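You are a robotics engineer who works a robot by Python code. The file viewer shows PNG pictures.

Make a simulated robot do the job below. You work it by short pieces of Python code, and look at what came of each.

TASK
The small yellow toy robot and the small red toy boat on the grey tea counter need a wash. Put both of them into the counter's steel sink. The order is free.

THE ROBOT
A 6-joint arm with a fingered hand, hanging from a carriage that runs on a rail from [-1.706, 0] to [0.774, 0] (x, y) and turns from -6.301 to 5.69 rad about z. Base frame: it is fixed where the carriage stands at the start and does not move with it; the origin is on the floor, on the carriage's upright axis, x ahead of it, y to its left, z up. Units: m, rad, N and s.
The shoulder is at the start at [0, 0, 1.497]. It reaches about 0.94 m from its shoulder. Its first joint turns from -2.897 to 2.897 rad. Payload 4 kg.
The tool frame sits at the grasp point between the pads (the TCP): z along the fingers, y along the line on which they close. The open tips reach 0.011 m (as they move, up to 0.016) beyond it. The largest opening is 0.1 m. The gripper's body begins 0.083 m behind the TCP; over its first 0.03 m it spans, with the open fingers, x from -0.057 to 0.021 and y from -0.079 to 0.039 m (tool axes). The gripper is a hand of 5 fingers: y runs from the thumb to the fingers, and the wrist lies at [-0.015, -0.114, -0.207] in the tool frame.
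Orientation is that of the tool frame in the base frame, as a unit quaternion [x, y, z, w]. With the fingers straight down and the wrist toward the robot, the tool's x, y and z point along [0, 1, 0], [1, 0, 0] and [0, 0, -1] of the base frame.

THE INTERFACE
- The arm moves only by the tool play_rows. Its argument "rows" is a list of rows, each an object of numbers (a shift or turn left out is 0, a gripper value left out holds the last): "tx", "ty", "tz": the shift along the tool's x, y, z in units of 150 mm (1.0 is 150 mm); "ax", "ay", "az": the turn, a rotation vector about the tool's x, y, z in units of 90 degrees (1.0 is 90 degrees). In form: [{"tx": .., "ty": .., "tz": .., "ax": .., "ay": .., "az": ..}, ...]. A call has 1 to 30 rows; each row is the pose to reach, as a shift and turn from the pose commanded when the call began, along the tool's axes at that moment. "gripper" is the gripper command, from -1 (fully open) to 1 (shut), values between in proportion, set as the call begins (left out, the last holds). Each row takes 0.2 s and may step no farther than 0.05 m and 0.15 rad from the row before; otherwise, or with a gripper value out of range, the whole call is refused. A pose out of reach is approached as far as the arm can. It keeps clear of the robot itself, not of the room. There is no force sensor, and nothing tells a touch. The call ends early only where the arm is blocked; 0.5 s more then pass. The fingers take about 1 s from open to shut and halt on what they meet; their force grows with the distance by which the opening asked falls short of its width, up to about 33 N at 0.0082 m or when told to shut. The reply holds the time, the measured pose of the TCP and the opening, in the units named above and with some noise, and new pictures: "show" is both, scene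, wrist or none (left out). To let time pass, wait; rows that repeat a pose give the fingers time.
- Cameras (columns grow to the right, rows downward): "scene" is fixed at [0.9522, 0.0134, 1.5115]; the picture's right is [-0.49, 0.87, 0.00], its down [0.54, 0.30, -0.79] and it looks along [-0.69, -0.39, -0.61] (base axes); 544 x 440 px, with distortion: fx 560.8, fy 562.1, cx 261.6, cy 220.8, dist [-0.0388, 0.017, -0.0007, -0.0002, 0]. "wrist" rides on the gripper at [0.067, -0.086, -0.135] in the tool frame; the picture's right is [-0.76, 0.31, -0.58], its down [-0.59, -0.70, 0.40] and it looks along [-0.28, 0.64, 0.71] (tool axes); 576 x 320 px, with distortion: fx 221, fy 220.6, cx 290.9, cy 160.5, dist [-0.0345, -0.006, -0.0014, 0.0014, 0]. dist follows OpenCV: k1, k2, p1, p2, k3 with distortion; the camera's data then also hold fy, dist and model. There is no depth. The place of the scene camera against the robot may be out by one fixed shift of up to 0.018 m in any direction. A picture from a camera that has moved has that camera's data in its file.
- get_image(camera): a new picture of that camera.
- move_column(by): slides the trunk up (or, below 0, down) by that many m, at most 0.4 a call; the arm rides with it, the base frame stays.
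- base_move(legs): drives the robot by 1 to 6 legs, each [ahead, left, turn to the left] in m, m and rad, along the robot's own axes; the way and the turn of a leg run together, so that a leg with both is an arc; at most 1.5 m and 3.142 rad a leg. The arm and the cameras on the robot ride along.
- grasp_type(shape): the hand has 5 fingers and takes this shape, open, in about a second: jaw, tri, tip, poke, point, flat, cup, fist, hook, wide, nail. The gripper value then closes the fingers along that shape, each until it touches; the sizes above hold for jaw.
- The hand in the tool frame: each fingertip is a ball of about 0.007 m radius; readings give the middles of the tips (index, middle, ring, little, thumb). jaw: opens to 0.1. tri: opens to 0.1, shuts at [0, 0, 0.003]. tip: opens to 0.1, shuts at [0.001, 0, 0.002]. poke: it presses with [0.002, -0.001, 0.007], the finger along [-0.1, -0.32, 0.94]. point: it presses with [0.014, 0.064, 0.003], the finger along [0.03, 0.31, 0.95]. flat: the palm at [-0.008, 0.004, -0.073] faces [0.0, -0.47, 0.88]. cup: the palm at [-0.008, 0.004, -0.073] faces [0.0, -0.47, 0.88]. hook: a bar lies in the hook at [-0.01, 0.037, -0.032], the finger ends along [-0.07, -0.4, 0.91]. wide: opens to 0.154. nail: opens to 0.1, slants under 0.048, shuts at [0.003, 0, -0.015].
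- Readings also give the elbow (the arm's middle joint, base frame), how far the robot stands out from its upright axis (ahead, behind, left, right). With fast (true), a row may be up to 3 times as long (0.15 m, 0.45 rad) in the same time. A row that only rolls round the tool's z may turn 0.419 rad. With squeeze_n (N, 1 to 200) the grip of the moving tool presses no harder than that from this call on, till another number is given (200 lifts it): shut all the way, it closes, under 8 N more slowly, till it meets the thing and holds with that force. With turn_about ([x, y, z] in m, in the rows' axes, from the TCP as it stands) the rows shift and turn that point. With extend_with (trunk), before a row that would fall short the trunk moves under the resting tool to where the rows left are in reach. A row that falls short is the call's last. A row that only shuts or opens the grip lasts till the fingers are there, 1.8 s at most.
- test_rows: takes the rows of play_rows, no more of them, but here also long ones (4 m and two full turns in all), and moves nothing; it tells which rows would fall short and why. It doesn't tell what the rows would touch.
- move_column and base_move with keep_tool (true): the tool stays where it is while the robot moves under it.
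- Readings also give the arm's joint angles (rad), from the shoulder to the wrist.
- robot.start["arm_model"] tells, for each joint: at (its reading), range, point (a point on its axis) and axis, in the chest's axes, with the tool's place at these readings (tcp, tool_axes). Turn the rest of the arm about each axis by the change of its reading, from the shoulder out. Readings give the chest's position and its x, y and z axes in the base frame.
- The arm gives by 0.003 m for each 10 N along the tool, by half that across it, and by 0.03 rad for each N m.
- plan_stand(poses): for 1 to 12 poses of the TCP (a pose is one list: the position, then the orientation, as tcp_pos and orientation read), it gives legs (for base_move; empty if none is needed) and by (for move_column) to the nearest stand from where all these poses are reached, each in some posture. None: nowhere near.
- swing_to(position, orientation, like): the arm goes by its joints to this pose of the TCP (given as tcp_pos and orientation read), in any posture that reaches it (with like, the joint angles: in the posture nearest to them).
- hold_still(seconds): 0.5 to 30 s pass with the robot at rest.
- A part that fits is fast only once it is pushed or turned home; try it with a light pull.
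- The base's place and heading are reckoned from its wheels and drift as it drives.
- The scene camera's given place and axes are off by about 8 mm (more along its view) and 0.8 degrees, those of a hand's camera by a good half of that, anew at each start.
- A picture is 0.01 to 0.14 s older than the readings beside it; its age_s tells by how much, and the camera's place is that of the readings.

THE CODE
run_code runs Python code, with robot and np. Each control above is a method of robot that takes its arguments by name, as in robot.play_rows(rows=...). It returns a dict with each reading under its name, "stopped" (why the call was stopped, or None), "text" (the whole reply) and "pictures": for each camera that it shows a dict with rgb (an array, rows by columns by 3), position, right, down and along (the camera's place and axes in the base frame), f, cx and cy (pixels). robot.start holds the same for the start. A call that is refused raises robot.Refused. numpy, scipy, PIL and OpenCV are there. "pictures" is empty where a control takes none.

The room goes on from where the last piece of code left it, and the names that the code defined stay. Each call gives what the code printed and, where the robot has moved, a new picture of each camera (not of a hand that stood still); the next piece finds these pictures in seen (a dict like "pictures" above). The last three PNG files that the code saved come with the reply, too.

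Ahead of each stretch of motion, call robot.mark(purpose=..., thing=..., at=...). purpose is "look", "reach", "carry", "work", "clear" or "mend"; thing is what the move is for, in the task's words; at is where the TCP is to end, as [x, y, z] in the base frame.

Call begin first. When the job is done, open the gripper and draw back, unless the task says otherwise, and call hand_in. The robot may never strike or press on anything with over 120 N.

Request:
begin()

```text
The code runs in /workdir/runs/start0.
t: 0.0
tcp_pos: [0.539, 0.0446, 1.1485]
orientation: [0.707, 0.707, 0.0, 0.0]
grip_width: 0.0999
shape: jaw
fingertips: [[0.006, 0.0547, 0.0002], [-0.0111, 0.0567, 0.0038], [-0.0277, 0.0573, 0.0003], [-0.0432, 0.0529, -0.0212], [0.0005, -0.0582, 0.0023]]
joint angles: [-0.033, 0.344, 0.0, 1.981, -0.185, -1.681, 0.211]
elbow: [0.1608, 0.0046, 1.1611]
trunk travel left (down, up): [-0.45, 0.15]
robot x, y, heading: [-0.0027, -0.0013, 0.002]
stands out: [0.608, 0.094, 0.129, 0.115]
chest position: [0.0005, -0.0004, 1.4963]
chest axes: [[1.0, 0.0, 0.0], [0.0, 1.0, 0.0], [0.0, 0.0, 1.0]]
at 0 s; pictures: scene, wrist
```

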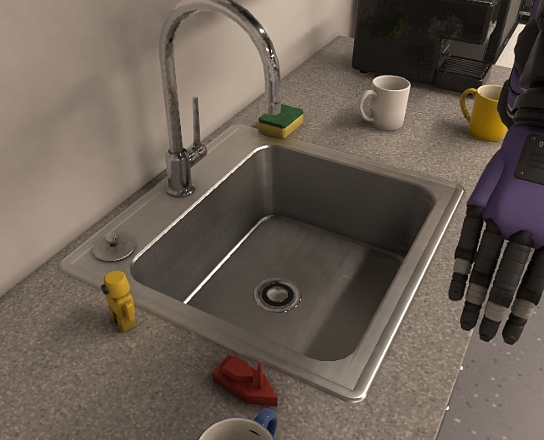

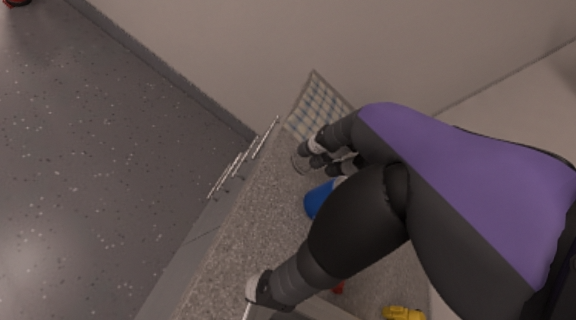

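```python
import numpy as np, cv2
from PIL import Image
s=robot.start
for k,v in s.items():
    if k!='pictures': print(k, v)
for c,p in s['pictures'].items():
    print(c,{k:(v if k!='rgb' else v.shape) for k,v in p.items()})
sc=s['pictures']['scene']
Image.fromarray(sc['rgb']).resize((1632,1320),Image.LANCZOS).save('scene.png')
Image.fromarray(sc['rgb'][240:440,70:320]).resize((1250,1000),Image.BICUBIC).save('crop.png')
Image.fromarray(s['pictures']['wrist']['rgb']).resize((1728,960),Image.LANCZOS).save('wrist.png')
```

```text
stopped None
text t: 0.0
tcp_pos: [0.539, 0.0446, 1.1485]
orientation: [0.707, 0.707, 0.0, 0.0]
grip_width: 0.0999
shape: jaw
fingertips: [[0.006, 0.0547, 0.0002], [-0.0111, 0.0567, 0.0038], [-0.0277, 0.0573, 0.0003], [-0.0432, 0.0529, -0.0212], [0.0005, -0.0582, 0.0023]]
joint angles: [-0.033, 0.344, 0.0, 1.981, -0.185, -1.681, 0.211]
elbow: [0.1608, 0.0046, 1.1611]
trunk travel left (down, up): [-0.45, 0.15]
robot x, y, heading: [-0.0027, -0.0013, 0.002]
stands out: [0.608, 0.094, 0.129, 0.115]
chest position: [0.0005, -0.0004, 1.4963]
chest axes: [[1.0, 0.0, 0.0], [0.0, 1.0, 0.0], [0.0, 0.0, 1.0]]
t 0.0
tcp_pos [0.539, 0.0446, 1.1485]
orientation [0.707, 0.707, 0.0, 0.0]
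grip_width 0.0999
shape jaw
fingertips [[0.006, 0.0547, 0.0002], [-0.0111, 0.0567, 0.0038], [-0.0277, 0.0573, 0.0003], [-0.0432, 0.0529, -0.0212], [0.0005, -0.0582, 0.0023]]
joint angles [-0.033, 0.344, 0.0, 1.981, -0.185, -1.681, 0.211]
elbow [0.1608, 0.0046, 1.1611]
trunk travel left (down, up) [-0.45, 0.15]
robot x, y, heading [-0.0027, -0.0013, 0.002]
stands out [0.608, 0.094, 0.129, 0.115]
chest position [0.0005, -0.0004, 1.4963]
chest axes [[1.0, 0.0, 0.0], [0.0, 1.0, 0.0], [0.0, 0.0, 1.0]]
arm_model {'at': [-0.03403, 0.34313, 0.0, 1.98077, -0.18518, -1.68023, 0.21118], 'range': [[-2.86234, 2.86234], [-1.15192, 2.16421], [0.0, 0.0], [0.03491, 2.56563], [-1.46608, 1.46608], [-2.00713, 2.00713], [-3.00197, 3.00197]], 'point': [[0.0, 0.0, 0.1028], [0.0, 0.0, 0.0], [0.0374, 0.0013, -0.1048], [0.1601, 0.0054, -0.3369], [0.3678, 0.0125, -0.1935], [0.4233, 0.0288, -0.141], [0.4654, 0.0288, -0.1969]], 'axis': [[0.0, 0.0, -1.0], [0.0339, -0.9994, 0.0], [0.0, 0.0, 0.0], [0.0339, -0.9994, 0.0], [0.6835, 0.0232, -0.7296], [0.1677, -0.9778, 0.126], [0.6018, 0.0003, -0.7987]], 'slides': [False, False, False, False, False, False, False], 'tcp': [0.5375, 0.0438, -0.3479], 'tool_axes': [[-0.0003, 1.0, 0.0002], [1.0, 0.0003, 0.0], [0.0, 0.0002, -1.0]]}
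scene {'position': array([0.9522, 0.0134, 1.5115]), 'right': array([-0.488 ,  0.8728,  0.    ]), 'down': array([ 0.5353,  0.2993, -0.7899]), 'along': array([-0.6894, -0.3855, -0.6133]), 'f': 560.8, 'cx': 261.6, 'cy': 220.8, 'fy': 562.1, 'dist': array([-0.0388,  0.017 , -0.0007, -0.0002,  0.    ]), 'model': 'radial', 'age_s': 0.044, 'rgb': (440, 544, 3)}
wrist {'position': array([0.4517, 0.1111, 1.2845]), 'right': array([ 0.3063, -0.7578,  0.5761]), 'down': array([-0.7027, -0.5883, -0.4002]), 'along': array([ 0.6422, -0.2822, -0.7127]), 'f': 221.0, 'cx': 290.9, 'cy': 160.5, 'fy': 220.6, 'dist': array([-0.0345, -0.006 , -0.0014,  0.0014,  0.    ]), 'model': 'radial', 'age_s': 0.05, 'rgb': (320, 576, 3)}
at 0 s; pictures: scene.png, crop.png, wrist.png
```

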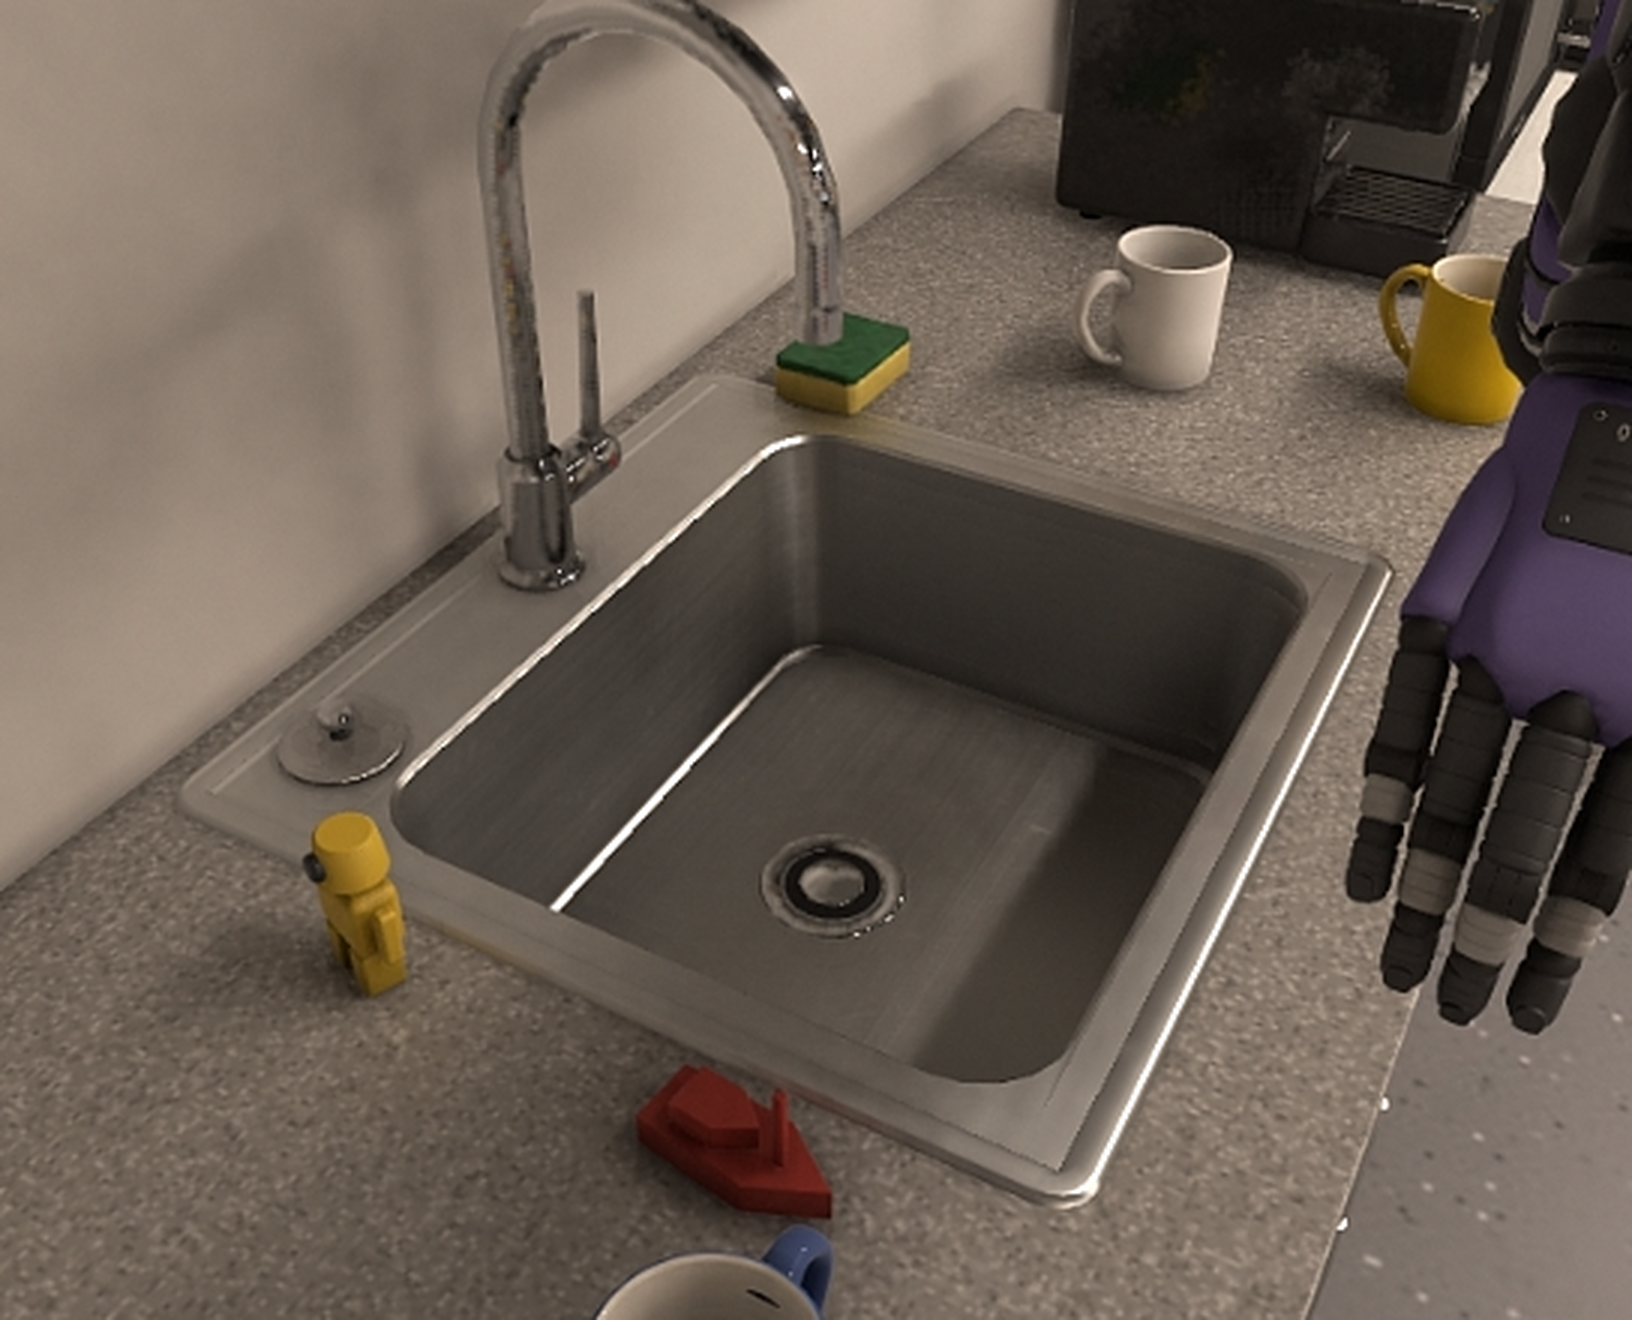

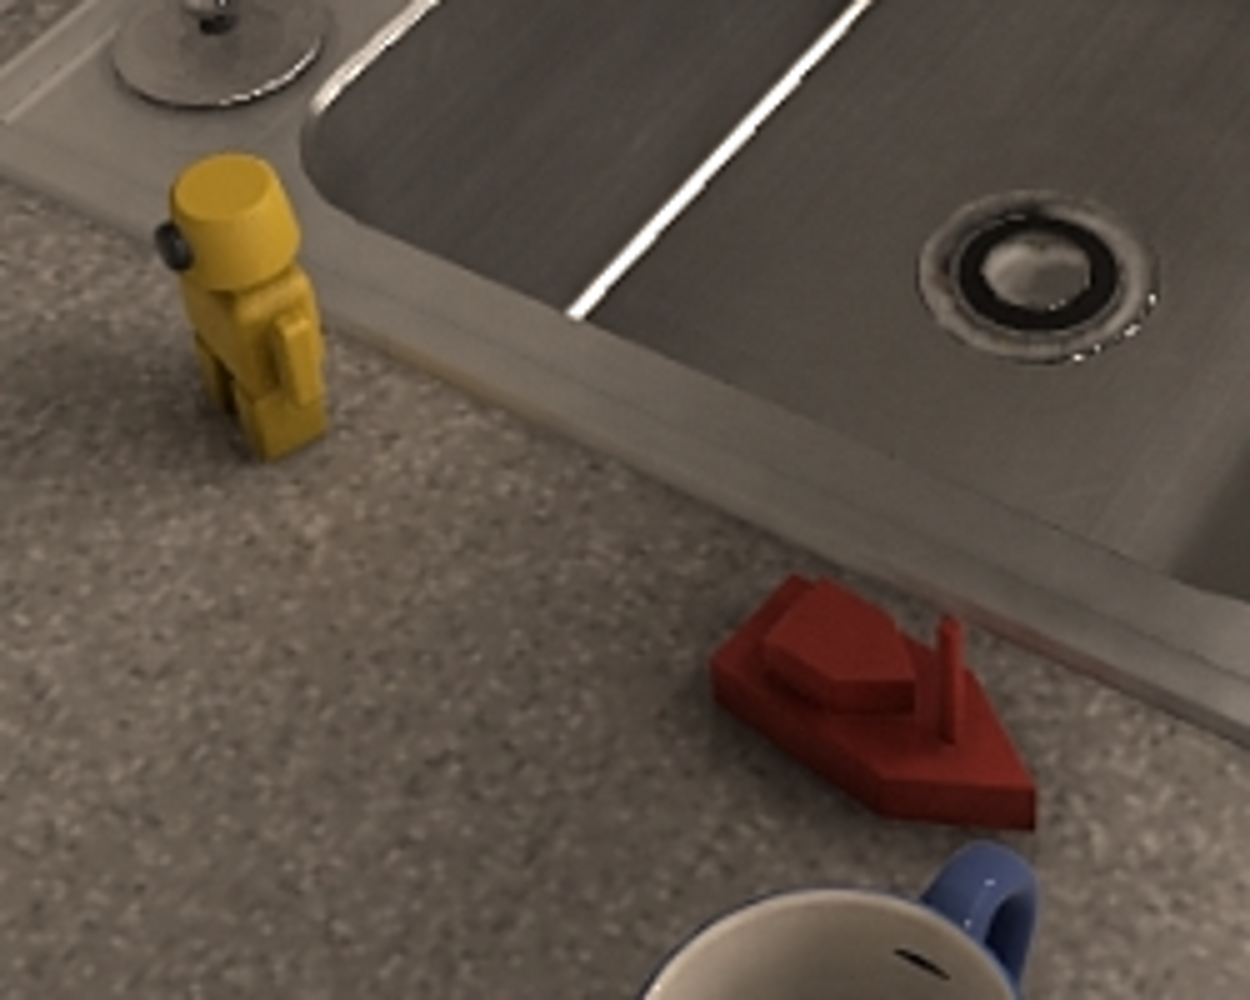

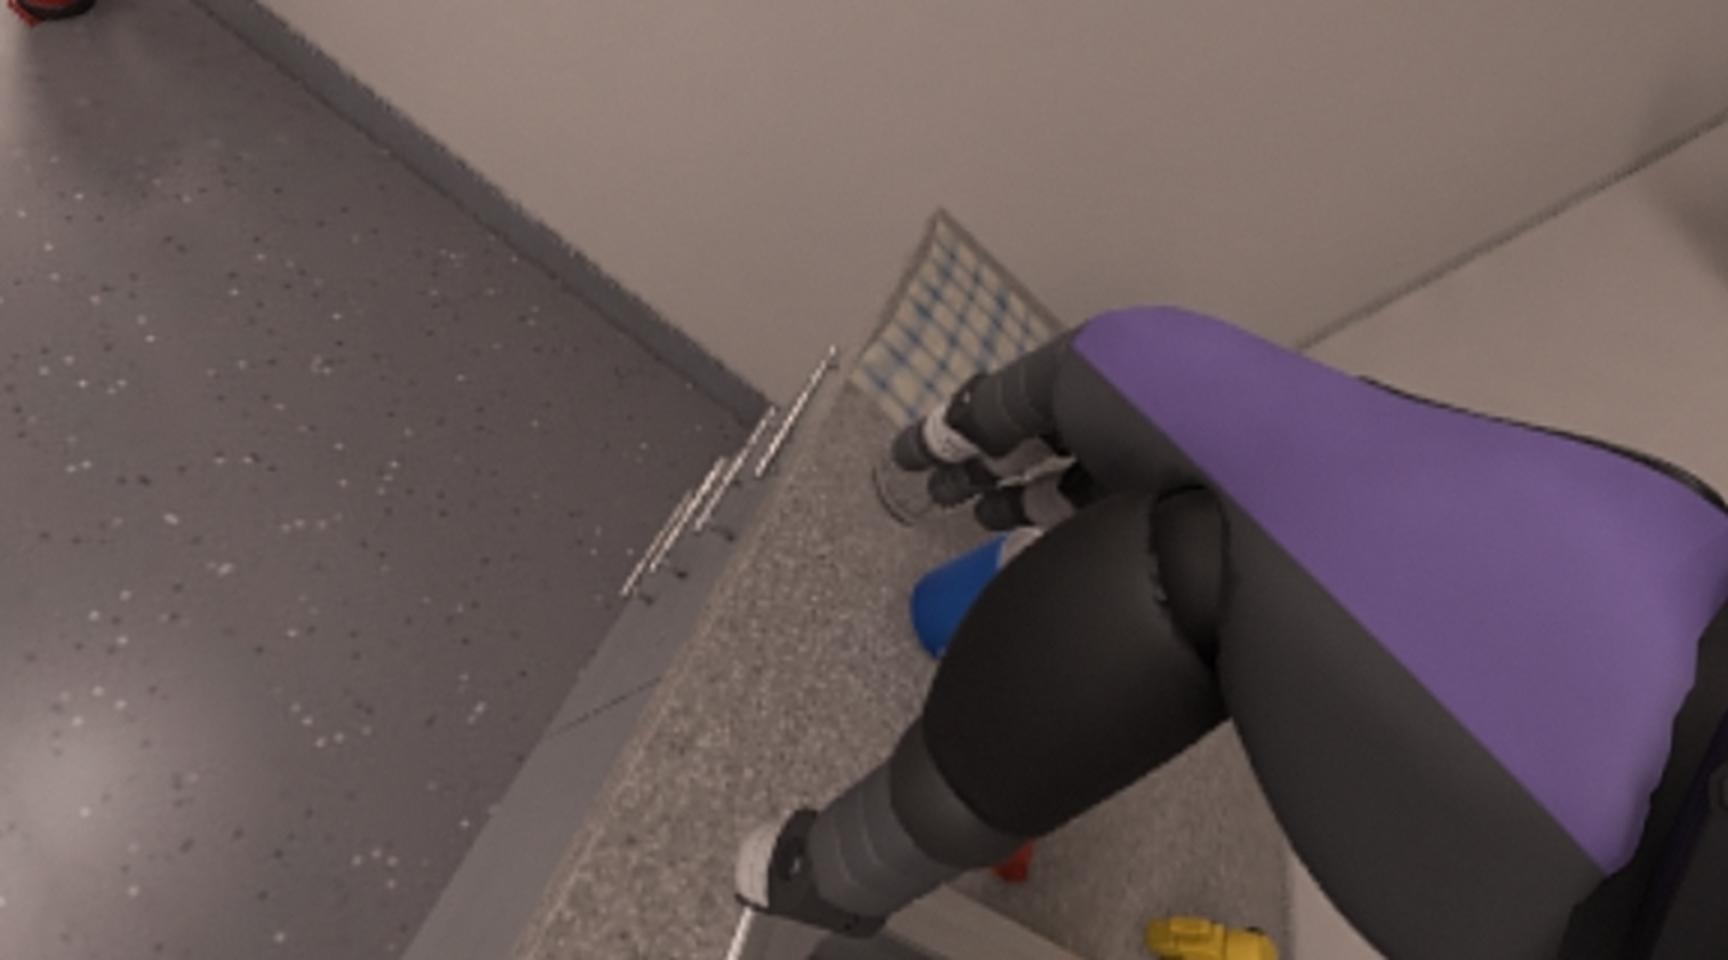

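```python
def Kmat(p): return np.array([[p['f'],0,p['cx']],[0,p['fy'],p['cy']],[0,0,1.]])
def Rc(p): return np.array([p['right'],p['down'],p['along']]).T
def ray(p,u,v):
    n=cv2.undistortPoints(np.array([[[u,v]]],float),Kmat(p),np.array(p['dist'],float))[0,0]
    d=Rc(p)@np.array([n[0],n[1],1]); return d/np.linalg.norm(d)
def onz(p,u,v,z):
    d=ray(p,u,v); o=np.array(p['position']); return o+d*(z-o[2])/d[2]
def proj(p,X):
    X=np.atleast_2d(np.array(X,float)); Xc=(X-p['position'])@Rc(p)
    uv,_=cv2.projectPoints(Xc,np.zeros(3),np.zeros(3),Kmat(p),np.array(p['dist'],float)); return uv[:,0]
def tri(obs):
    A=np.zeros((3,3));b=np.zeros(3)
    for p,u,v in obs:
        d=ray(p,u,v);M=np.eye(3)-np.outer(d,d);A+=M;b+=M@p['position']
    X=np.linalg.solve(A,b)
    return X,[np.linalg.norm(np.cross(X-p['position'],ray(p,u,v))) for p,u,v in obs]
def crop(p,x0,y0,x1,y1,k,name):
    im=Image.fromarray(p['rgb'][y0:y1,x0:x1]).resize(((x1-x0)*k,(y1-y0)*k),Image.BICUBIC); im.save(name)
sc0=s['pictures']['scene']; w0=s['pictures']['wrist']
crop(w0,300,260,450,320,10,'w.png')
crop(sc0,90,260,150,340,14,'r.png')
crop(sc0,200,345,290,430,14,'b.png')
print(tri([(sc0,114.5,276.5),(w0,424,316)]))
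print(tri([(sc0,124,325),(w0,385,312)]))
for z in (0.85,0.9,0.92,0.95):
    print(z,onz(sc0,123,329,z),onz(sc0,276,405,z),onz(sc0,436,438,z),onz(sc0,470,335,z),onz(w0,180,305,z),onz(w0,270,140,z))
print(proj(sc0,[np.array(s['tcp_pos'])+np.array([t[1],t[0],-t[2]]) for t in s['fingertips']]))
print(proj(w0,[np.array(s['tcp_pos'])+np.array([t[1],t[0],-t[2]]) for t in s['fingertips']]))
```

```text
(array([ 0.58749023, -0.40683163,  1.00771728]), [np.float64(0.005219687265608443), np.float64(0.005219687265608247)])
(array([ 0.5890575 , -0.40710542,  0.91609268]), [np.float64(0.005535855635811673), np.float64(0.005535855635811612)])
0.85 [ 0.55075228 -0.45653688  0.85      ] [ 0.55399912 -0.18687297  0.85      ] [0.49729806 0.01722154 0.85      ] [0.30141677 0.01545726 0.85      ] [0.45408982 0.01381265 0.85      ] [0.85555087 0.01838036 0.85      ]
0.9 [ 0.58109602 -0.42101633  0.9       ] [ 0.58409744 -0.17173518  0.9       ] [0.53168218 0.01693268 0.9       ] [0.35060674 0.01530176 0.9       ] [0.45381481 0.02500798 0.9       ] [0.80907781 0.02905005 0.9       ]
0.92 [ 0.59323352 -0.40680811  0.92      ] [ 0.59613678 -0.16568006  0.92      ] [0.54543583 0.01681714 0.92      ] [0.37028272 0.01523956 0.92      ] [0.45370481 0.0294861  0.92      ] [0.79048859 0.03331793 0.92      ]
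0.95 [ 0.61143976 -0.38549578  0.95      ] [ 0.61419577 -0.15659739  0.95      ] [0.5660663  0.01664383 0.95      ] [0.3997967  0.01514626 0.95      ] [0.4535398 0.0362033 0.95     ] [0.76260476 0.03971975 0.95      ]
[[514.47853867 350.39261097]
 [491.63467312 347.03696845]
 [472.38479841 337.29853921]
 [460.83459349 309.54670673]
 [528.49724401 268.14770004]]
[[302.60925301 150.09341079]
 [314.00565473 160.92048633]
 [328.79345463 168.99401969]
 [356.07636586 173.44916406]
 [257.71136265 278.47965233]]
at 0 s; pictures: w.png, r.png, b.png
```

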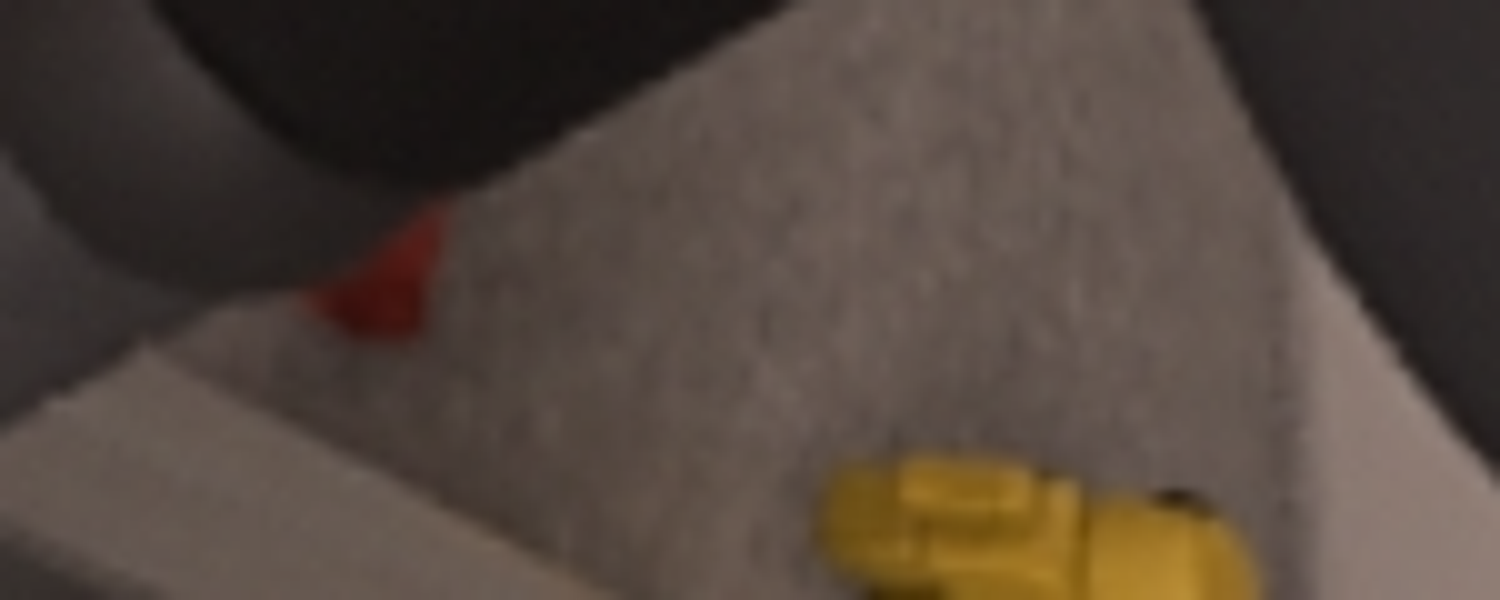

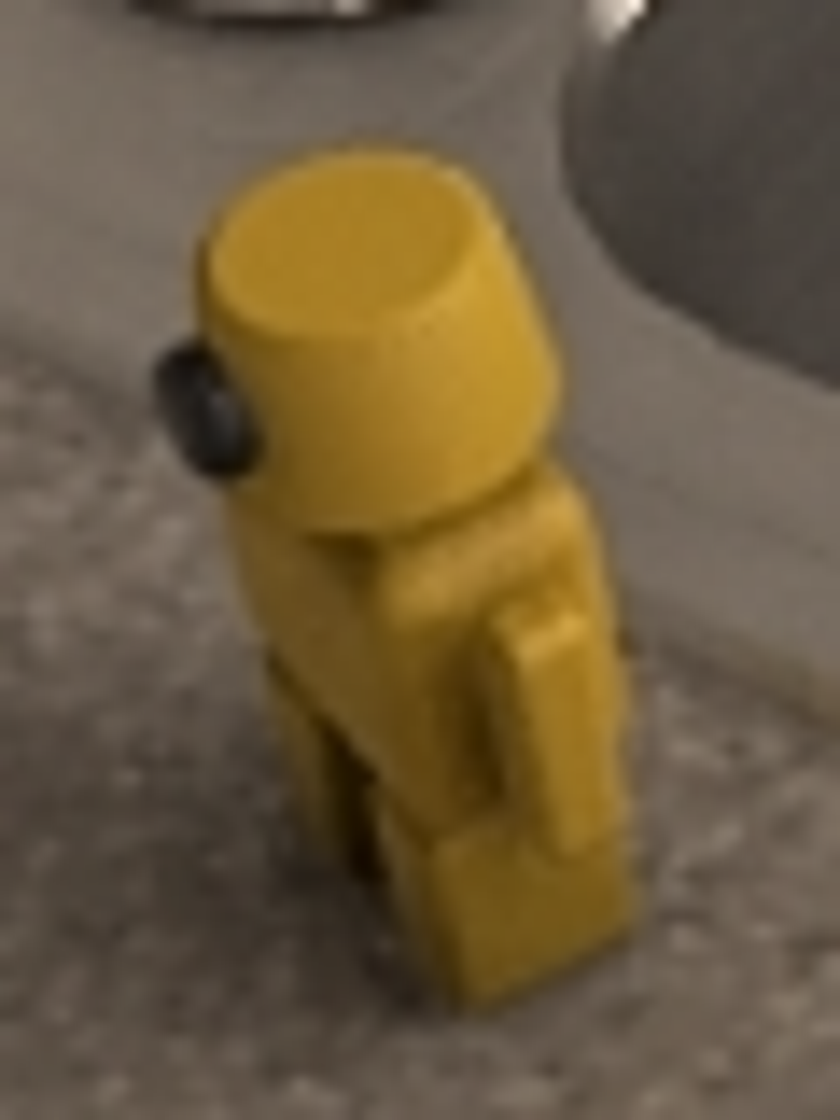

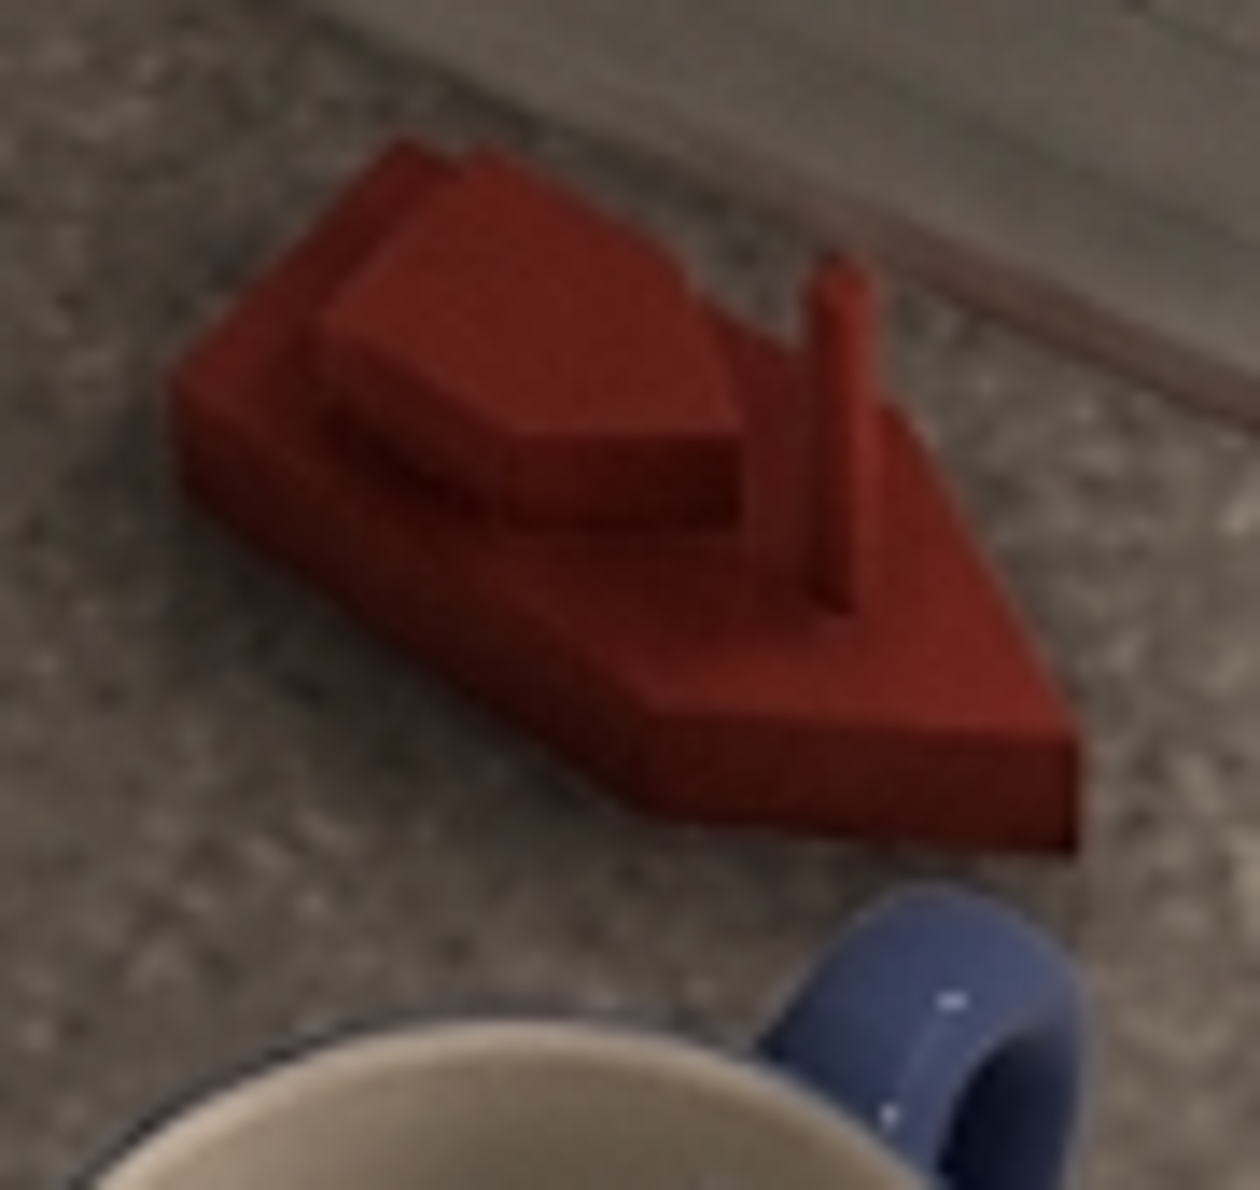

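```python
np.set_printoptions(precision=4,suppress=True)
def P3(u,v,z): return onz(sc0,(u+.5)/3-.5,(v+.5)/3-.5,z)
Z=0.91
for n,(u,v) in dict(rim_near_back=(175,805),rim_near_front=(1090,1215),rim_far_front=(1395,565),rim_far_back=(712,368),
   bowl_near=(700,985),bowl_near2=(500,885),bowl_far=(1050,500),bowl_back=(600,605),bowl_front=(1190,840),tap=(540,565),stopper=(340,740),
   wall1=(0,890),wall2=(1015,108),edge1=(1305,1318),edge2=(1415,1000),sponge=(850,415),wmug=(1165,370)).items():
    print(n,P3(u,v,Z))
for z in (0.70,0.72,0.74,0.76,0.78):
    print(z,'drain',P3(833,887,z),'floor back',P3(680,780,z),'floor far',P3(1000,700,z))
for z in (1.08,1.1,1.12,1.15,1.18): print('spout',z,P3(823,335,z))
for z in (1.25,1.3,1.35): print('arc',z,P3(610,0,z))
def B(u,v,z): return onz(sc0,200+(u+.5)/14-.5,345+(v+.5)/14-.5,z)
print('boat bottom',B(185,485,Z),B(650,818,Z),B(1075,858,Z))
for h in (0.012,0.016,0.02): print('deck',h,B(170,385,Z+h),B(650,708,Z+h),B(1078,740,Z+h),B(900,410,Z+h),B(405,135,Z+h))
for h in (0.028,0.032): print('cabin',h,B(320,320,Z+h),B(515,432,Z+h),B(742,430,Z+h),B(675,255,Z+h),B(490,145,Z+h))
print('mast',B(830,600,Z+.016),[B(840,275,Z+h) for h in (.05,.06,.07)])
for h in (.08,.09,.1): print('mug',h,B(530,1020,Z+h),B(80,1190,Z+h),B(920,1190,Z+h),B(930,900,Z+h-.02))
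def Rr(u,v,z): return onz(sc0,90+(u+.5)/14-.5,260+(v+.5)/14-.5,z)
print('robot foot',Rr(475,1010,Z),Rr(635,920,Z),Rr(330,870,Z),Rr(365,885,Z))
for h in (.085,.09,.095,.1): print('head',h,Rr(345,245,Z+h),Rr(210,265,Z+h),Rr(480,220,Z+h))
```

```text
rim_near_back [ 0.5399 -0.5869  0.91  ]
rim_near_front [ 0.5375 -0.075   0.91  ]
rim_far_front [-0.0007 -0.0771  0.91  ]
rim_far_back [-0.0129 -0.59    0.91  ]
bowl_near [ 0.5097 -0.2801  0.91  ]
bowl_near2 [ 0.5029 -0.4014  0.91  ]
bowl_far [ 0.0354 -0.2974  0.91  ]
bowl_back [ 0.2808 -0.492   0.91  ]
bowl_front [ 0.3037 -0.1108  0.91  ]
tap [ 0.2636 -0.5493  0.91  ]
stopper [ 0.4563 -0.5459  0.91  ]
wall1 [ 0.6291 -0.6177  0.91  ]
wall2 [-0.642  -0.6102  0.91  ]
edge1 [0.5406 0.0159 0.91  ]
edge2 [0.3559 0.0161 0.91  ]
sponge [-0.0004 -0.4663  0.91  ]
wmug [-0.1775 -0.2907  0.91  ]
0.7 drain [ 0.238  -0.3496  0.7   ] floor back [ 0.1969 -0.4965  0.7   ] floor far [-0.0002 -0.3313  0.7   ]
0.72 drain [ 0.2556 -0.3407  0.72  ] floor back [ 0.2155 -0.4839  0.72  ] floor far [ 0.0233 -0.3228  0.72  ]
0.74 drain [ 0.2732 -0.3317  0.74  ] floor back [ 0.2342 -0.4714  0.74  ] floor far [ 0.0467 -0.3143  0.74  ]
0.76 drain [ 0.2908 -0.3228  0.76  ] floor back [ 0.2528 -0.4588  0.76  ] floor far [ 0.0702 -0.3058  0.76  ]
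0.78 drain [ 0.3084 -0.3138  0.78  ] floor back [ 0.2714 -0.4462  0.78  ] floor far [ 0.0937 -0.2973  0.78  ]
spout 1.08 [ 0.1963 -0.3854  1.08  ]
spout 1.1 [ 0.2314 -0.3669  1.1   ]
spout 1.12 [ 0.2664 -0.3485  1.12  ]
spout 1.15 [ 0.319  -0.3207  1.15  ]
spout 1.18 [ 0.3715 -0.293   1.18  ]
arc 1.25 [ 0.2138 -0.5041  1.25  ]
arc 1.3 [ 0.355  -0.4051  1.3   ]
arc 1.35 [ 0.4962 -0.3062  1.35  ]
boat bottom [ 0.5961 -0.2577  0.91  ] [ 0.6057 -0.2025  0.91  ] [ 0.591  -0.1678  0.91  ]
deck 0.012 [ 0.5947 -0.2595  0.922 ] [ 0.603  -0.2039  0.922 ] [ 0.5876 -0.1696  0.922 ] [ 0.5646 -0.2001  0.922 ] [ 0.56   -0.2559  0.922 ]
deck 0.016 [ 0.5971 -0.2576  0.926 ] [ 0.6054 -0.2024  0.926 ] [ 0.59   -0.1683  0.926 ] [ 0.5672 -0.1987  0.926 ] [ 0.5626 -0.254   0.926 ]
deck 0.02 [ 0.5996 -0.2558  0.93  ] [ 0.6077 -0.2009  0.93  ] [ 0.5925 -0.1671  0.93  ] [ 0.5699 -0.1972  0.93  ] [ 0.5653 -0.2522  0.93  ]
cabin 0.028 [ 0.5919 -0.2442  0.938 ] [ 0.5937 -0.2228  0.938 ] [ 0.5838 -0.2054  0.938 ] [ 0.5702 -0.2202  0.938 ] [ 0.5678 -0.2412  0.938 ]
cabin 0.032 [ 0.5944 -0.2425  0.942 ] [ 0.5962 -0.2211  0.942 ] [ 0.5863 -0.2039  0.942 ] [ 0.5729 -0.2186  0.942 ] [ 0.5705 -0.2394  0.942 ]
mast [ 0.588  -0.1942  0.926 ] [array([ 0.5798, -0.1977,  0.96  ]), array([ 0.5865, -0.1939,  0.97  ]), array([ 0.5933, -0.1901,  0.98  ])]
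mug 0.08 [ 0.6713 -0.1728  0.99  ] [ 0.6996 -0.1943  0.99  ] [ 0.6694 -0.1404  0.99  ] [ 0.6359 -0.1579  0.97  ]
mug 0.09 [ 0.6766 -0.1692  1.    ] [ 0.7044 -0.1903  1.    ] [ 0.6748 -0.1375  1.    ] [ 0.6418 -0.1548  0.98  ]
mug 0.1 [ 0.682  -0.1656  1.01  ] [ 0.7093 -0.1864  1.01  ] [ 0.6802 -0.1345  1.01  ] [ 0.6476 -0.1516  0.99  ]
robot foot [ 0.5907 -0.4101  0.91  ] [ 0.5735 -0.4038  0.91  ] [ 0.5835 -0.4352  0.91  ] [ 0.5833 -0.4307  0.91  ]
head 0.085 [ 0.5741 -0.4233  0.995 ] [ 0.5826 -0.4327  0.995 ] [ 0.5651 -0.4143  0.995 ]
head 0.09 [ 0.5778 -0.419   1.    ] [ 0.5861 -0.4283  1.    ] [ 0.5689 -0.4102  1.    ]
head 0.095 [ 0.5814 -0.4148  1.005 ] [ 0.5897 -0.424   1.005 ] [ 0.5726 -0.406   1.005 ]
head 0.1 [ 0.5851 -0.4106  1.01  ] [ 0.5933 -0.4197  1.01  ] [ 0.5763 -0.4019  1.01  ]
at 0 s; pictures: none, as the robot has not moved
```

```python
from scipy.spatial.transform import Rotation as Ro, Slerp
from scipy.optimize import least_squares
am=s['arm_model']; q0=np.array(am['at']); AX=np.array(am['axis']); PT=np.array(am['point']); RG=np.array(am['range'])
T0=np.array(am['tcp']); R0=np.array(am['tool_axes']).T
def fk(q,chest=(0,0,1.4963),head=0):
    R=Ro.from_euler('z',head).as_matrix(); t=np.array(chest,float); pts=[]
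    for i in range(7):
        pts.append(R@PT[i]+t)
        if i==2: continue
        Ri=Ro.from_rotvec(AX[i]/np.linalg.norm(AX[i])*(q[i]-q0[i])).as_matrix()
        t=t+R@(PT[i]-Ri@PT[i]); R=R@Ri
    return R@T0+t,R@R0,np.array(pts)
RD=np.array([[0,1,0],[1,0,0],[0,0,-1.]]).T
def Ry(yaw,tilt=0): return Ro.from_euler('z',np.radians(yaw)).as_matrix()@RD@Ro.from_euler('x',np.radians(tilt)).as_matrix()
idx=[0,1,3,4,5,6]
def ik(p,R,chest,qi=None,head=0):
    qi=q0 if qi is None else qi
    def f(x):
        q=q0.copy(); q[idx]=x; a,b,_=fk(q,chest,head)
        return np.r_[a-p,0.3*Ro.from_matrix(b@R.T).as_rotvec()]
    r=least_squares(f,np.clip(qi[idx],RG[idx,0]+1e-3,RG[idx,1]-1e-3),bounds=(RG[idx,0],RG[idx,1]))
    q=q0.copy(); q[idx]=r.x; return q,np.linalg.norm(r.fun)
th=np.linspace(0,np.pi,15)
TAP=np.array([[0.264,-0.549,z] for z in np.linspace(.91,1.2,12)]+[[0.264,-0.45-0.1*np.cos(a),1.2+0.1*np.sin(a)] for a in th]+[[0.264,-0.35,z] for z in np.linspace(1.11,1.2,5)])
def tapdist(q,chest,head=0):
    a,b,pts=fk(q,chest,head); ch=np.vstack([pts[[1,3,4,5,6]],a])
    P=np.vstack([np.linspace(ch[i],ch[i+1],10) for i in range(len(ch)-1)])
    return np.linalg.norm(P[:,None]-TAP[None],axis=2).min()
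poses=[('start',[.539,.045,1.148],0),('preboat',[.585,-.225,1.03],-5),('boat',[.585,-.225,.922],-5),('over',[.40,-.28,1.0],-40),('sink',[.37,-.28,.75],-40),
 ('pretoy',[.58,-.418,1.06],-20),('toy',[.58,-.418,.96],-20),('over2',[.42,-.39,1.02],-55),('sink2',[.41,-.39,.79],-55)]
for cx in (0,0.15,0.25,0.35):
    print('cx',cx); q=q0
    for n,p,y in poses:
        ch=(cx,0,1.4963); q,e=ik(np.array(p),Ry(y),ch,q); a,b,pts=fk(q,ch)
        print(' ',n,round(e,4),np.round(q[idx],2),'elbow',np.round(pts[3],2),'w5',np.round(pts[4],2),'tap',round(tapdist(q,ch),3))
print(robot.plan_stand(poses=[list(p)+list(Ro.from_matrix(Ry(y)).as_quat()) for n,p,y in poses[1:]]))
```

```text
cx 0
  start 0.0 [-0.03  0.35  1.97 -0.2  -1.68  0.22] elbow [0.16 0.01 1.16] w5 [0.37 0.01 1.3 ] tap 0.36
  preboat 0.0 [ 0.55  0.51  1.33 -0.73 -1.15  0.3 ] elbow [ 0.18 -0.11  1.19] w5 [ 0.39 -0.24  1.22] tap 0.159
  boat 0.0 [ 0.51  0.47  1.04 -0.4  -0.88 -0.03] elbow [ 0.18 -0.1   1.18] w5 [ 0.39 -0.22  1.13] tap 0.176
  over 0.0 [ 0.57  0.05  1.88  0.28 -1.28 -0.16] elbow [ 0.05 -0.03  1.13] w5 [ 0.26 -0.16  1.18] tap 0.127
  sink 0.0 [ 0.67  0.08  1.05  0.02 -0.49  0.01] elbow [ 0.05 -0.04  1.13] w5 [ 0.22 -0.17  0.99] tap 0.202
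  pretoy 0.0 [ 0.76  0.79  0.92 -0.5  -1.05  0.11] elbow [ 0.21 -0.2   1.26] w5 [ 0.39 -0.37  1.26] tap 0.081
  toy 0.0 [ 0.74  0.85  0.48 -0.3  -0.7  -0.12] elbow [ 0.23 -0.2   1.28] w5 [ 0.4  -0.36  1.18] tap 0.084
  over2 0.0 [ 0.62  0.31  1.61  0.65 -1.24 -0.36] elbow [ 0.12 -0.09  1.15] w5 [ 0.32 -0.23  1.21] tap 0.092
  sink2 0.0 [ 0.71  0.36  0.79  0.17 -0.52  0.11] elbow [ 0.13 -0.11  1.16] w5 [ 0.29 -0.25  1.03] tap 0.13
cx 0.15
  start 0.0 [-0.06  0.01  2.45 -0.16 -1.82  0.21] elbow [0.19 0.   1.13] w5 [0.38 0.01 1.3 ] tap 0.357
  preboat 0.0298 [ 0.41  0.32  1.82  1.47 -1.75 -1.74] elbow [ 0.29 -0.06  1.16] w5 [ 0.5  -0.15  1.26] tap 0.25
  boat 0.1053 [ 0.38  0.3   1.7   1.47 -1.69 -1.74] elbow [ 0.28 -0.05  1.15] w5 [ 0.51 -0.14  1.22] tap 0.262
  over 0.0277 [ 0.64 -0.02  2.17  1.47 -1.53 -1.42] elbow [ 0.17 -0.02  1.12] w5 [ 0.36 -0.16  1.23] tap 0.131
  sink 0.0 [ 1.15 -0.18  1.33 -0.31 -0.53 -0.21] elbow [0.14 0.03 1.12] w5 [ 0.22 -0.17  0.99] tap 0.202
  pretoy 0.0 [ 1.04  0.56  1.39 -1.21 -1.15  0.6 ] elbow [ 0.27 -0.2   1.2 ] w5 [ 0.39 -0.41  1.26] tap 0.082
  toy 0.0 [ 0.99  0.44  1.22 -0.73 -0.99  0.1 ] elbow [ 0.25 -0.16  1.18] w5 [ 0.39 -0.37  1.16] tap 0.096
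  over2 0.0 [ 1.08  0.03  1.97 -0.32 -1.35  0.22] elbow [ 0.17 -0.04  1.13] w5 [ 0.29 -0.26  1.2 ] tap 0.087
  sink2 0.0 [ 1.05  0.04  1.24 -0.06 -0.63 -0.03] elbow [ 0.18 -0.05  1.13] w5 [ 0.29 -0.24  1.02] tap 0.136
cx 0.25
  start 0.0447 [-0.08 -0.18  2.57 -0.22 -1.8   0.28] elbow [ 0.22 -0.    1.12] w5 [0.42 0.01 1.28] tap 0.35
  preboat 0.0092 [ 0.56  0.11  2.06  1.47 -1.84 -1.86] elbow [ 0.32 -0.04  1.13] w5 [ 0.51 -0.16  1.24] tap 0.243
  boat 0.0837 [ 0.54  0.13  1.87  1.47 -1.8  -1.89] elbow [ 0.32 -0.04  1.13] w5 [ 0.53 -0.17  1.2 ] tap 0.257
  over 0.0274 [ 0.98 -0.13  2.28  1.47 -1.73 -1.7 ] elbow [0.24 0.01 1.12] w5 [ 0.37 -0.18  1.23] tap 0.123
  sink 0.2011 [ 1.15 -0.02  1.77  1.47 -1.79 -1.94] elbow [ 0.26 -0.03  1.12] w5 [ 0.37 -0.26  1.13] tap 0.062
  pretoy 0.0239 [ 0.88  0.47  1.66  1.47 -1.86 -1.92] elbow [ 0.38 -0.16  1.18] w5 [ 0.53 -0.33  1.28] tap 0.207
  toy 0.0919 [ 0.86  0.43  1.58  1.47 -1.81 -1.94] elbow [ 0.37 -0.14  1.17] w5 [ 0.53 -0.33  1.24] tap 0.214
  over2 0.0208 [ 1.02  0.12  2.05  1.47 -1.6  -1.52] elbow [ 0.29 -0.07  1.13] w5 [ 0.41 -0.26  1.24] tap 0.098
  sink2 0.0 [ 1.39 -0.06  1.35 -0.32 -0.66 -0.15] elbow [ 0.25 -0.01  1.12] w5 [ 0.29 -0.24  1.02] tap 0.137
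cx 0.35
  start 0.1135 [-0.05 -0.62  2.57 -0.11 -1.3   0.15] elbow [ 0.16 -0.01  1.17] w5 [0.41 0.   1.23] tap 0.346
  preboat 0.0 [ 0.79 -0.08  2.23  1.42 -1.97 -2.  ] elbow [ 0.36 -0.01  1.12] w5 [ 0.52 -0.17  1.23] tap 0.24
  boat 0.0673 [ 0.82 -0.03  1.98  1.47 -1.97 -2.15] elbow [ 0.37 -0.02  1.12] w5 [ 0.54 -0.2   1.18] tap 0.24
  over 0.014 [ 1.44 -0.17  2.25  1.47 -1.99 -2.1 ] elbow [0.35 0.02 1.12] w5 [ 0.38 -0.21  1.21] tap 0.121
  sink 0.1758 [ 1.68 -0.01  1.64  1.47 -2.01 -2.52] elbow [ 0.35 -0.03  1.12] w5 [ 0.32 -0.28  1.1 ] tap 0.068
  pretoy 0.0 [ 1.09  0.35  1.78  1.45 -1.99 -2.07] elbow [ 0.43 -0.15  1.16] w5 [ 0.53 -0.35  1.26] tap 0.204
  toy 0.0667 [ 1.08  0.33  1.65  1.47 -1.94 -2.14] elbow [ 0.42 -0.14  1.16] w5 [ 0.54 -0.35  1.22] tap 0.215
  over2 0.0166 [ 1.33  0.08  2.09  1.47 -1.79 -1.78] elbow [ 0.37 -0.06  1.13] w5 [ 0.42 -0.29  1.24] tap 0.093
  sink2 0.1808 [ 1.32  0.12  1.71  1.47 -1.71 -1.83] elbow [ 0.37 -0.08  1.13] w5 [ 0.43 -0.32  1.16] tap 0.095
{'stopped': None, 'text': 'legs: []\nby: -0.2', 'legs': [], 'by': -0.2, 'pictures': {}}
at 0 s; pictures: scene, wrist
```

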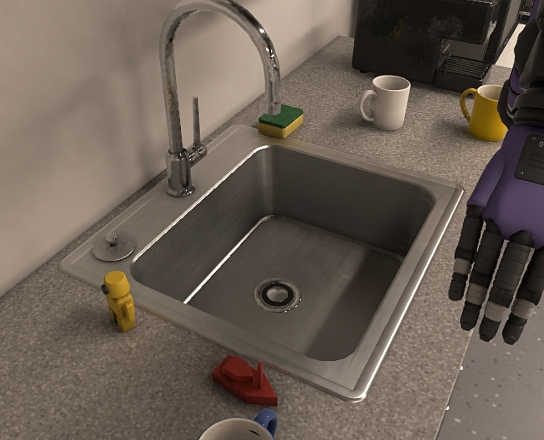

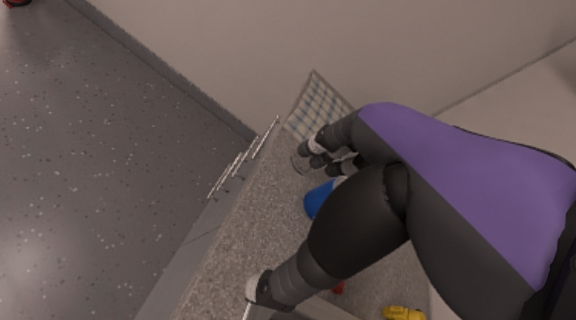

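```python
qg=np.array([0.9,0.4,0,1.2,-0.4,-0.9,0.])
for dz in (0,0.07,0.14):
  for cx in (0.15,0.22,0.3,0.38):
    for yaw in (-20,-32):
        ch=(cx,0,1.4963+dz); out=[]
        for p,y in (([.58,-.418,1.04],yaw),([.58,-.418,.96],yaw),([.42,-.39,1.0],-70),([.42,-.39,.79],-70)):
            q,e=ik(np.array(p),Ry(y),ch,qg); out.append('e%.3f j5 %.2f j6 %.2f tap %.3f'%(e,q[4],q[5],tapdist(q,ch)))
        print(dz,cx,yaw,' | '.join(out))
```

```text
0 0.15 -20 e0.000 j5 -1.10 j6 -1.13 tap 0.084 | e0.000 j5 -0.73 j6 -0.99 tap 0.096 | e0.000 j5 0.97 j6 -1.23 tap 0.118 | e0.000 j5 0.26 j6 -0.64 tap 0.164
0 0.15 -32 e0.000 j5 -0.78 j6 -1.23 tap 0.107 | e0.000 j5 -0.43 j6 -1.04 tap 0.123 | e0.000 j5 0.97 j6 -1.23 tap 0.118 | e0.000 j5 0.26 j6 -0.64 tap 0.164
0 0.22 -20 e0.000 j5 -1.40 j6 -1.11 tap 0.096 | e0.000 j5 -0.96 j6 -1.02 tap 0.104 | e0.000 j5 0.55 j6 -1.28 tap 0.118 | e0.000 j5 0.11 j6 -0.65 tap 0.165
0 0.22 -32 e0.000 j5 -1.18 j6 -1.21 tap 0.111 | e0.000 j5 -0.67 j6 -1.07 tap 0.128 | e0.000 j5 0.55 j6 -1.28 tap 0.118 | e0.000 j5 0.11 j6 -0.65 tap 0.165
0 0.3 -20 e0.026 j5 -1.47 j6 -1.05 tap 0.118 | e0.000 j5 -1.24 j6 -1.01 tap 0.115 | e0.000 j5 -0.59 j6 -1.28 tap 0.118 | e0.000 j5 -0.11 j6 -0.65 tap 0.165
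0 0.3 -32 e0.008 j5 -1.47 j6 -1.14 tap 0.125 | e0.000 j5 -0.99 j6 -1.07 tap 0.132 | e0.000 j5 -0.59 j6 -1.28 tap 0.118 | e0.000 j5 -0.11 j6 -0.65 tap 0.165
0 0.38 -20 e0.055 j5 -1.47 j6 -0.99 tap 0.141 | e0.003 j5 -1.47 j6 -0.97 tap 0.126 | e0.000 j5 -1.37 j6 -1.18 tap 0.104 | e0.000 j5 -0.37 j6 -0.67 tap 0.165
0 0.38 -32 e0.034 j5 -1.47 j6 -1.07 tap 0.142 | e0.000 j5 -1.29 j6 -1.03 tap 0.135 | e0.000 j5 -1.37 j6 -1.18 tap 0.104 | e0.000 j5 -0.37 j6 -0.67 tap 0.165
0.07 0.15 -20 e0.000 j5 -0.76 j6 -1.02 tap 0.097 | e0.000 j5 -0.53 j6 -0.81 tap 0.104 | e0.000 j5 0.51 j6 -1.06 tap 0.118 | e0.000 j5 0.22 j6 -0.35 tap 0.157
0.07 0.15 -32 e0.000 j5 -0.46 j6 -1.07 tap 0.124 | e0.000 j5 -0.30 j6 -0.83 tap 0.130 | e0.000 j5 0.51 j6 -1.06 tap 0.118 | e0.000 j5 0.22 j6 -0.35 tap 0.157
0.07 0.22 -20 e0.000 j5 -1.01 j6 -1.04 tap 0.104 | e0.000 j5 -0.71 j6 -0.87 tap 0.115 | e0.000 j5 0.23 j6 -1.08 tap 0.118 | e0.000 j5 0.09 j6 -0.38 tap 0.160
0.07 0.22 -32 e0.000 j5 -0.72 j6 -1.10 tap 0.127 | e0.000 j5 -0.46 j6 -0.89 tap 0.138 | e0.000 j5 0.23 j6 -1.08 tap 0.118 | e0.000 j5 0.09 j6 -0.38 tap 0.160
0.07 0.3 -20 e0.000 j5 -1.29 j6 -1.02 tap 0.116 | e0.000 j5 -0.92 j6 -0.90 tap 0.124 | e0.000 j5 -0.23 j6 -1.07 tap 0.118 | e0.000 j5 -0.09 j6 -0.40 tap 0.162
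0.07 0.3 -32 e0.000 j5 -1.05 j6 -1.09 tap 0.132 | e0.000 j5 -0.69 j6 -0.92 tap 0.145 | e0.000 j5 -0.23 j6 -1.07 tap 0.118 | e0.000 j5 -0.09 j6 -0.40 tap 0.162
0.07 0.38 -20 e0.010 j5 -1.47 j6 -0.98 tap 0.129 | e0.000 j5 -1.15 j6 -0.91 tap 0.131 | e0.000 j5 -0.73 j6 -1.05 tap 0.118 | e0.000 j5 -0.31 j6 -0.43 tap 0.164
0.07 0.38 -32 e0.000 j5 -1.35 j6 -1.04 tap 0.134 | e0.000 j5 -0.93 j6 -0.93 tap 0.147 | e0.000 j5 -0.73 j6 -1.05 tap 0.118 | e0.000 j5 -0.31 j6 -0.43 tap 0.164
0.14 0.15 -20 e0.000 j5 -0.55 j6 -0.84 tap 0.113 | e0.000 j5 -0.40 j6 -0.51 tap 0.116 | e0.000 j5 0.34 j6 -0.86 tap 0.118 | e0.032 j5 0.18 j6 -0.01 tap 0.136
0.14 0.15 -32 e0.000 j5 -0.31 j6 -0.87 tap 0.137 | e0.000 j5 -0.23 j6 -0.55 tap 0.136 | e0.000 j5 0.34 j6 -0.86 tap 0.118 | e0.032 j5 0.18 j6 -0.01 tap 0.136
0.14 0.22 -20 e0.000 j5 -0.74 j6 -0.89 tap 0.118 | e0.000 j5 -0.54 j6 -0.65 tap 0.123 | e0.000 j5 0.15 j6 -0.87 tap 0.118 | e0.014 j5 0.08 j6 0.06 tap 0.142
0.14 0.22 -32 e0.000 j5 -0.49 j6 -0.92 tap 0.142 | e0.000 j5 -0.35 j6 -0.66 tap 0.144 | e0.000 j5 0.15 j6 -0.87 tap 0.118 | e0.014 j5 0.08 j6 0.06 tap 0.142
0.14 0.3 -20 e0.000 j5 -0.96 j6 -0.92 tap 0.125 | e0.000 j5 -0.71 j6 -0.73 tap 0.133 | e0.000 j5 -0.15 j6 -0.86 tap 0.118 | e0.002 j5 -0.09 j6 0.09 tap 0.142
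0.14 0.3 -32 e0.000 j5 -0.72 j6 -0.95 tap 0.146 | e0.000 j5 -0.52 j6 -0.72 tap 0.153 | e0.000 j5 -0.15 j6 -0.86 tap 0.118 | e0.002 j5 -0.09 j6 0.09 tap 0.142
0.14 0.38 -20 e0.000 j5 -1.19 j6 -0.93 tap 0.130 | e0.000 j5 -0.89 j6 -0.78 tap 0.140 | e0.000 j5 -0.48 j6 -0.87 tap 0.118 | e0.001 j5 -0.27 j6 0.05 tap 0.143
0.14 0.38 -32 e0.000 j5 -0.98 j6 -0.95 tap 0.146 | e0.000 j5 -0.71 j6 -0.77 tap 0.157 | e0.000 j5 -0.48 j6 -0.87 tap 0.118 | e0.001 j5 -0.27 j6 0.05 tap 0.143
at 0 s; pictures: none, as the robot has not moved
```

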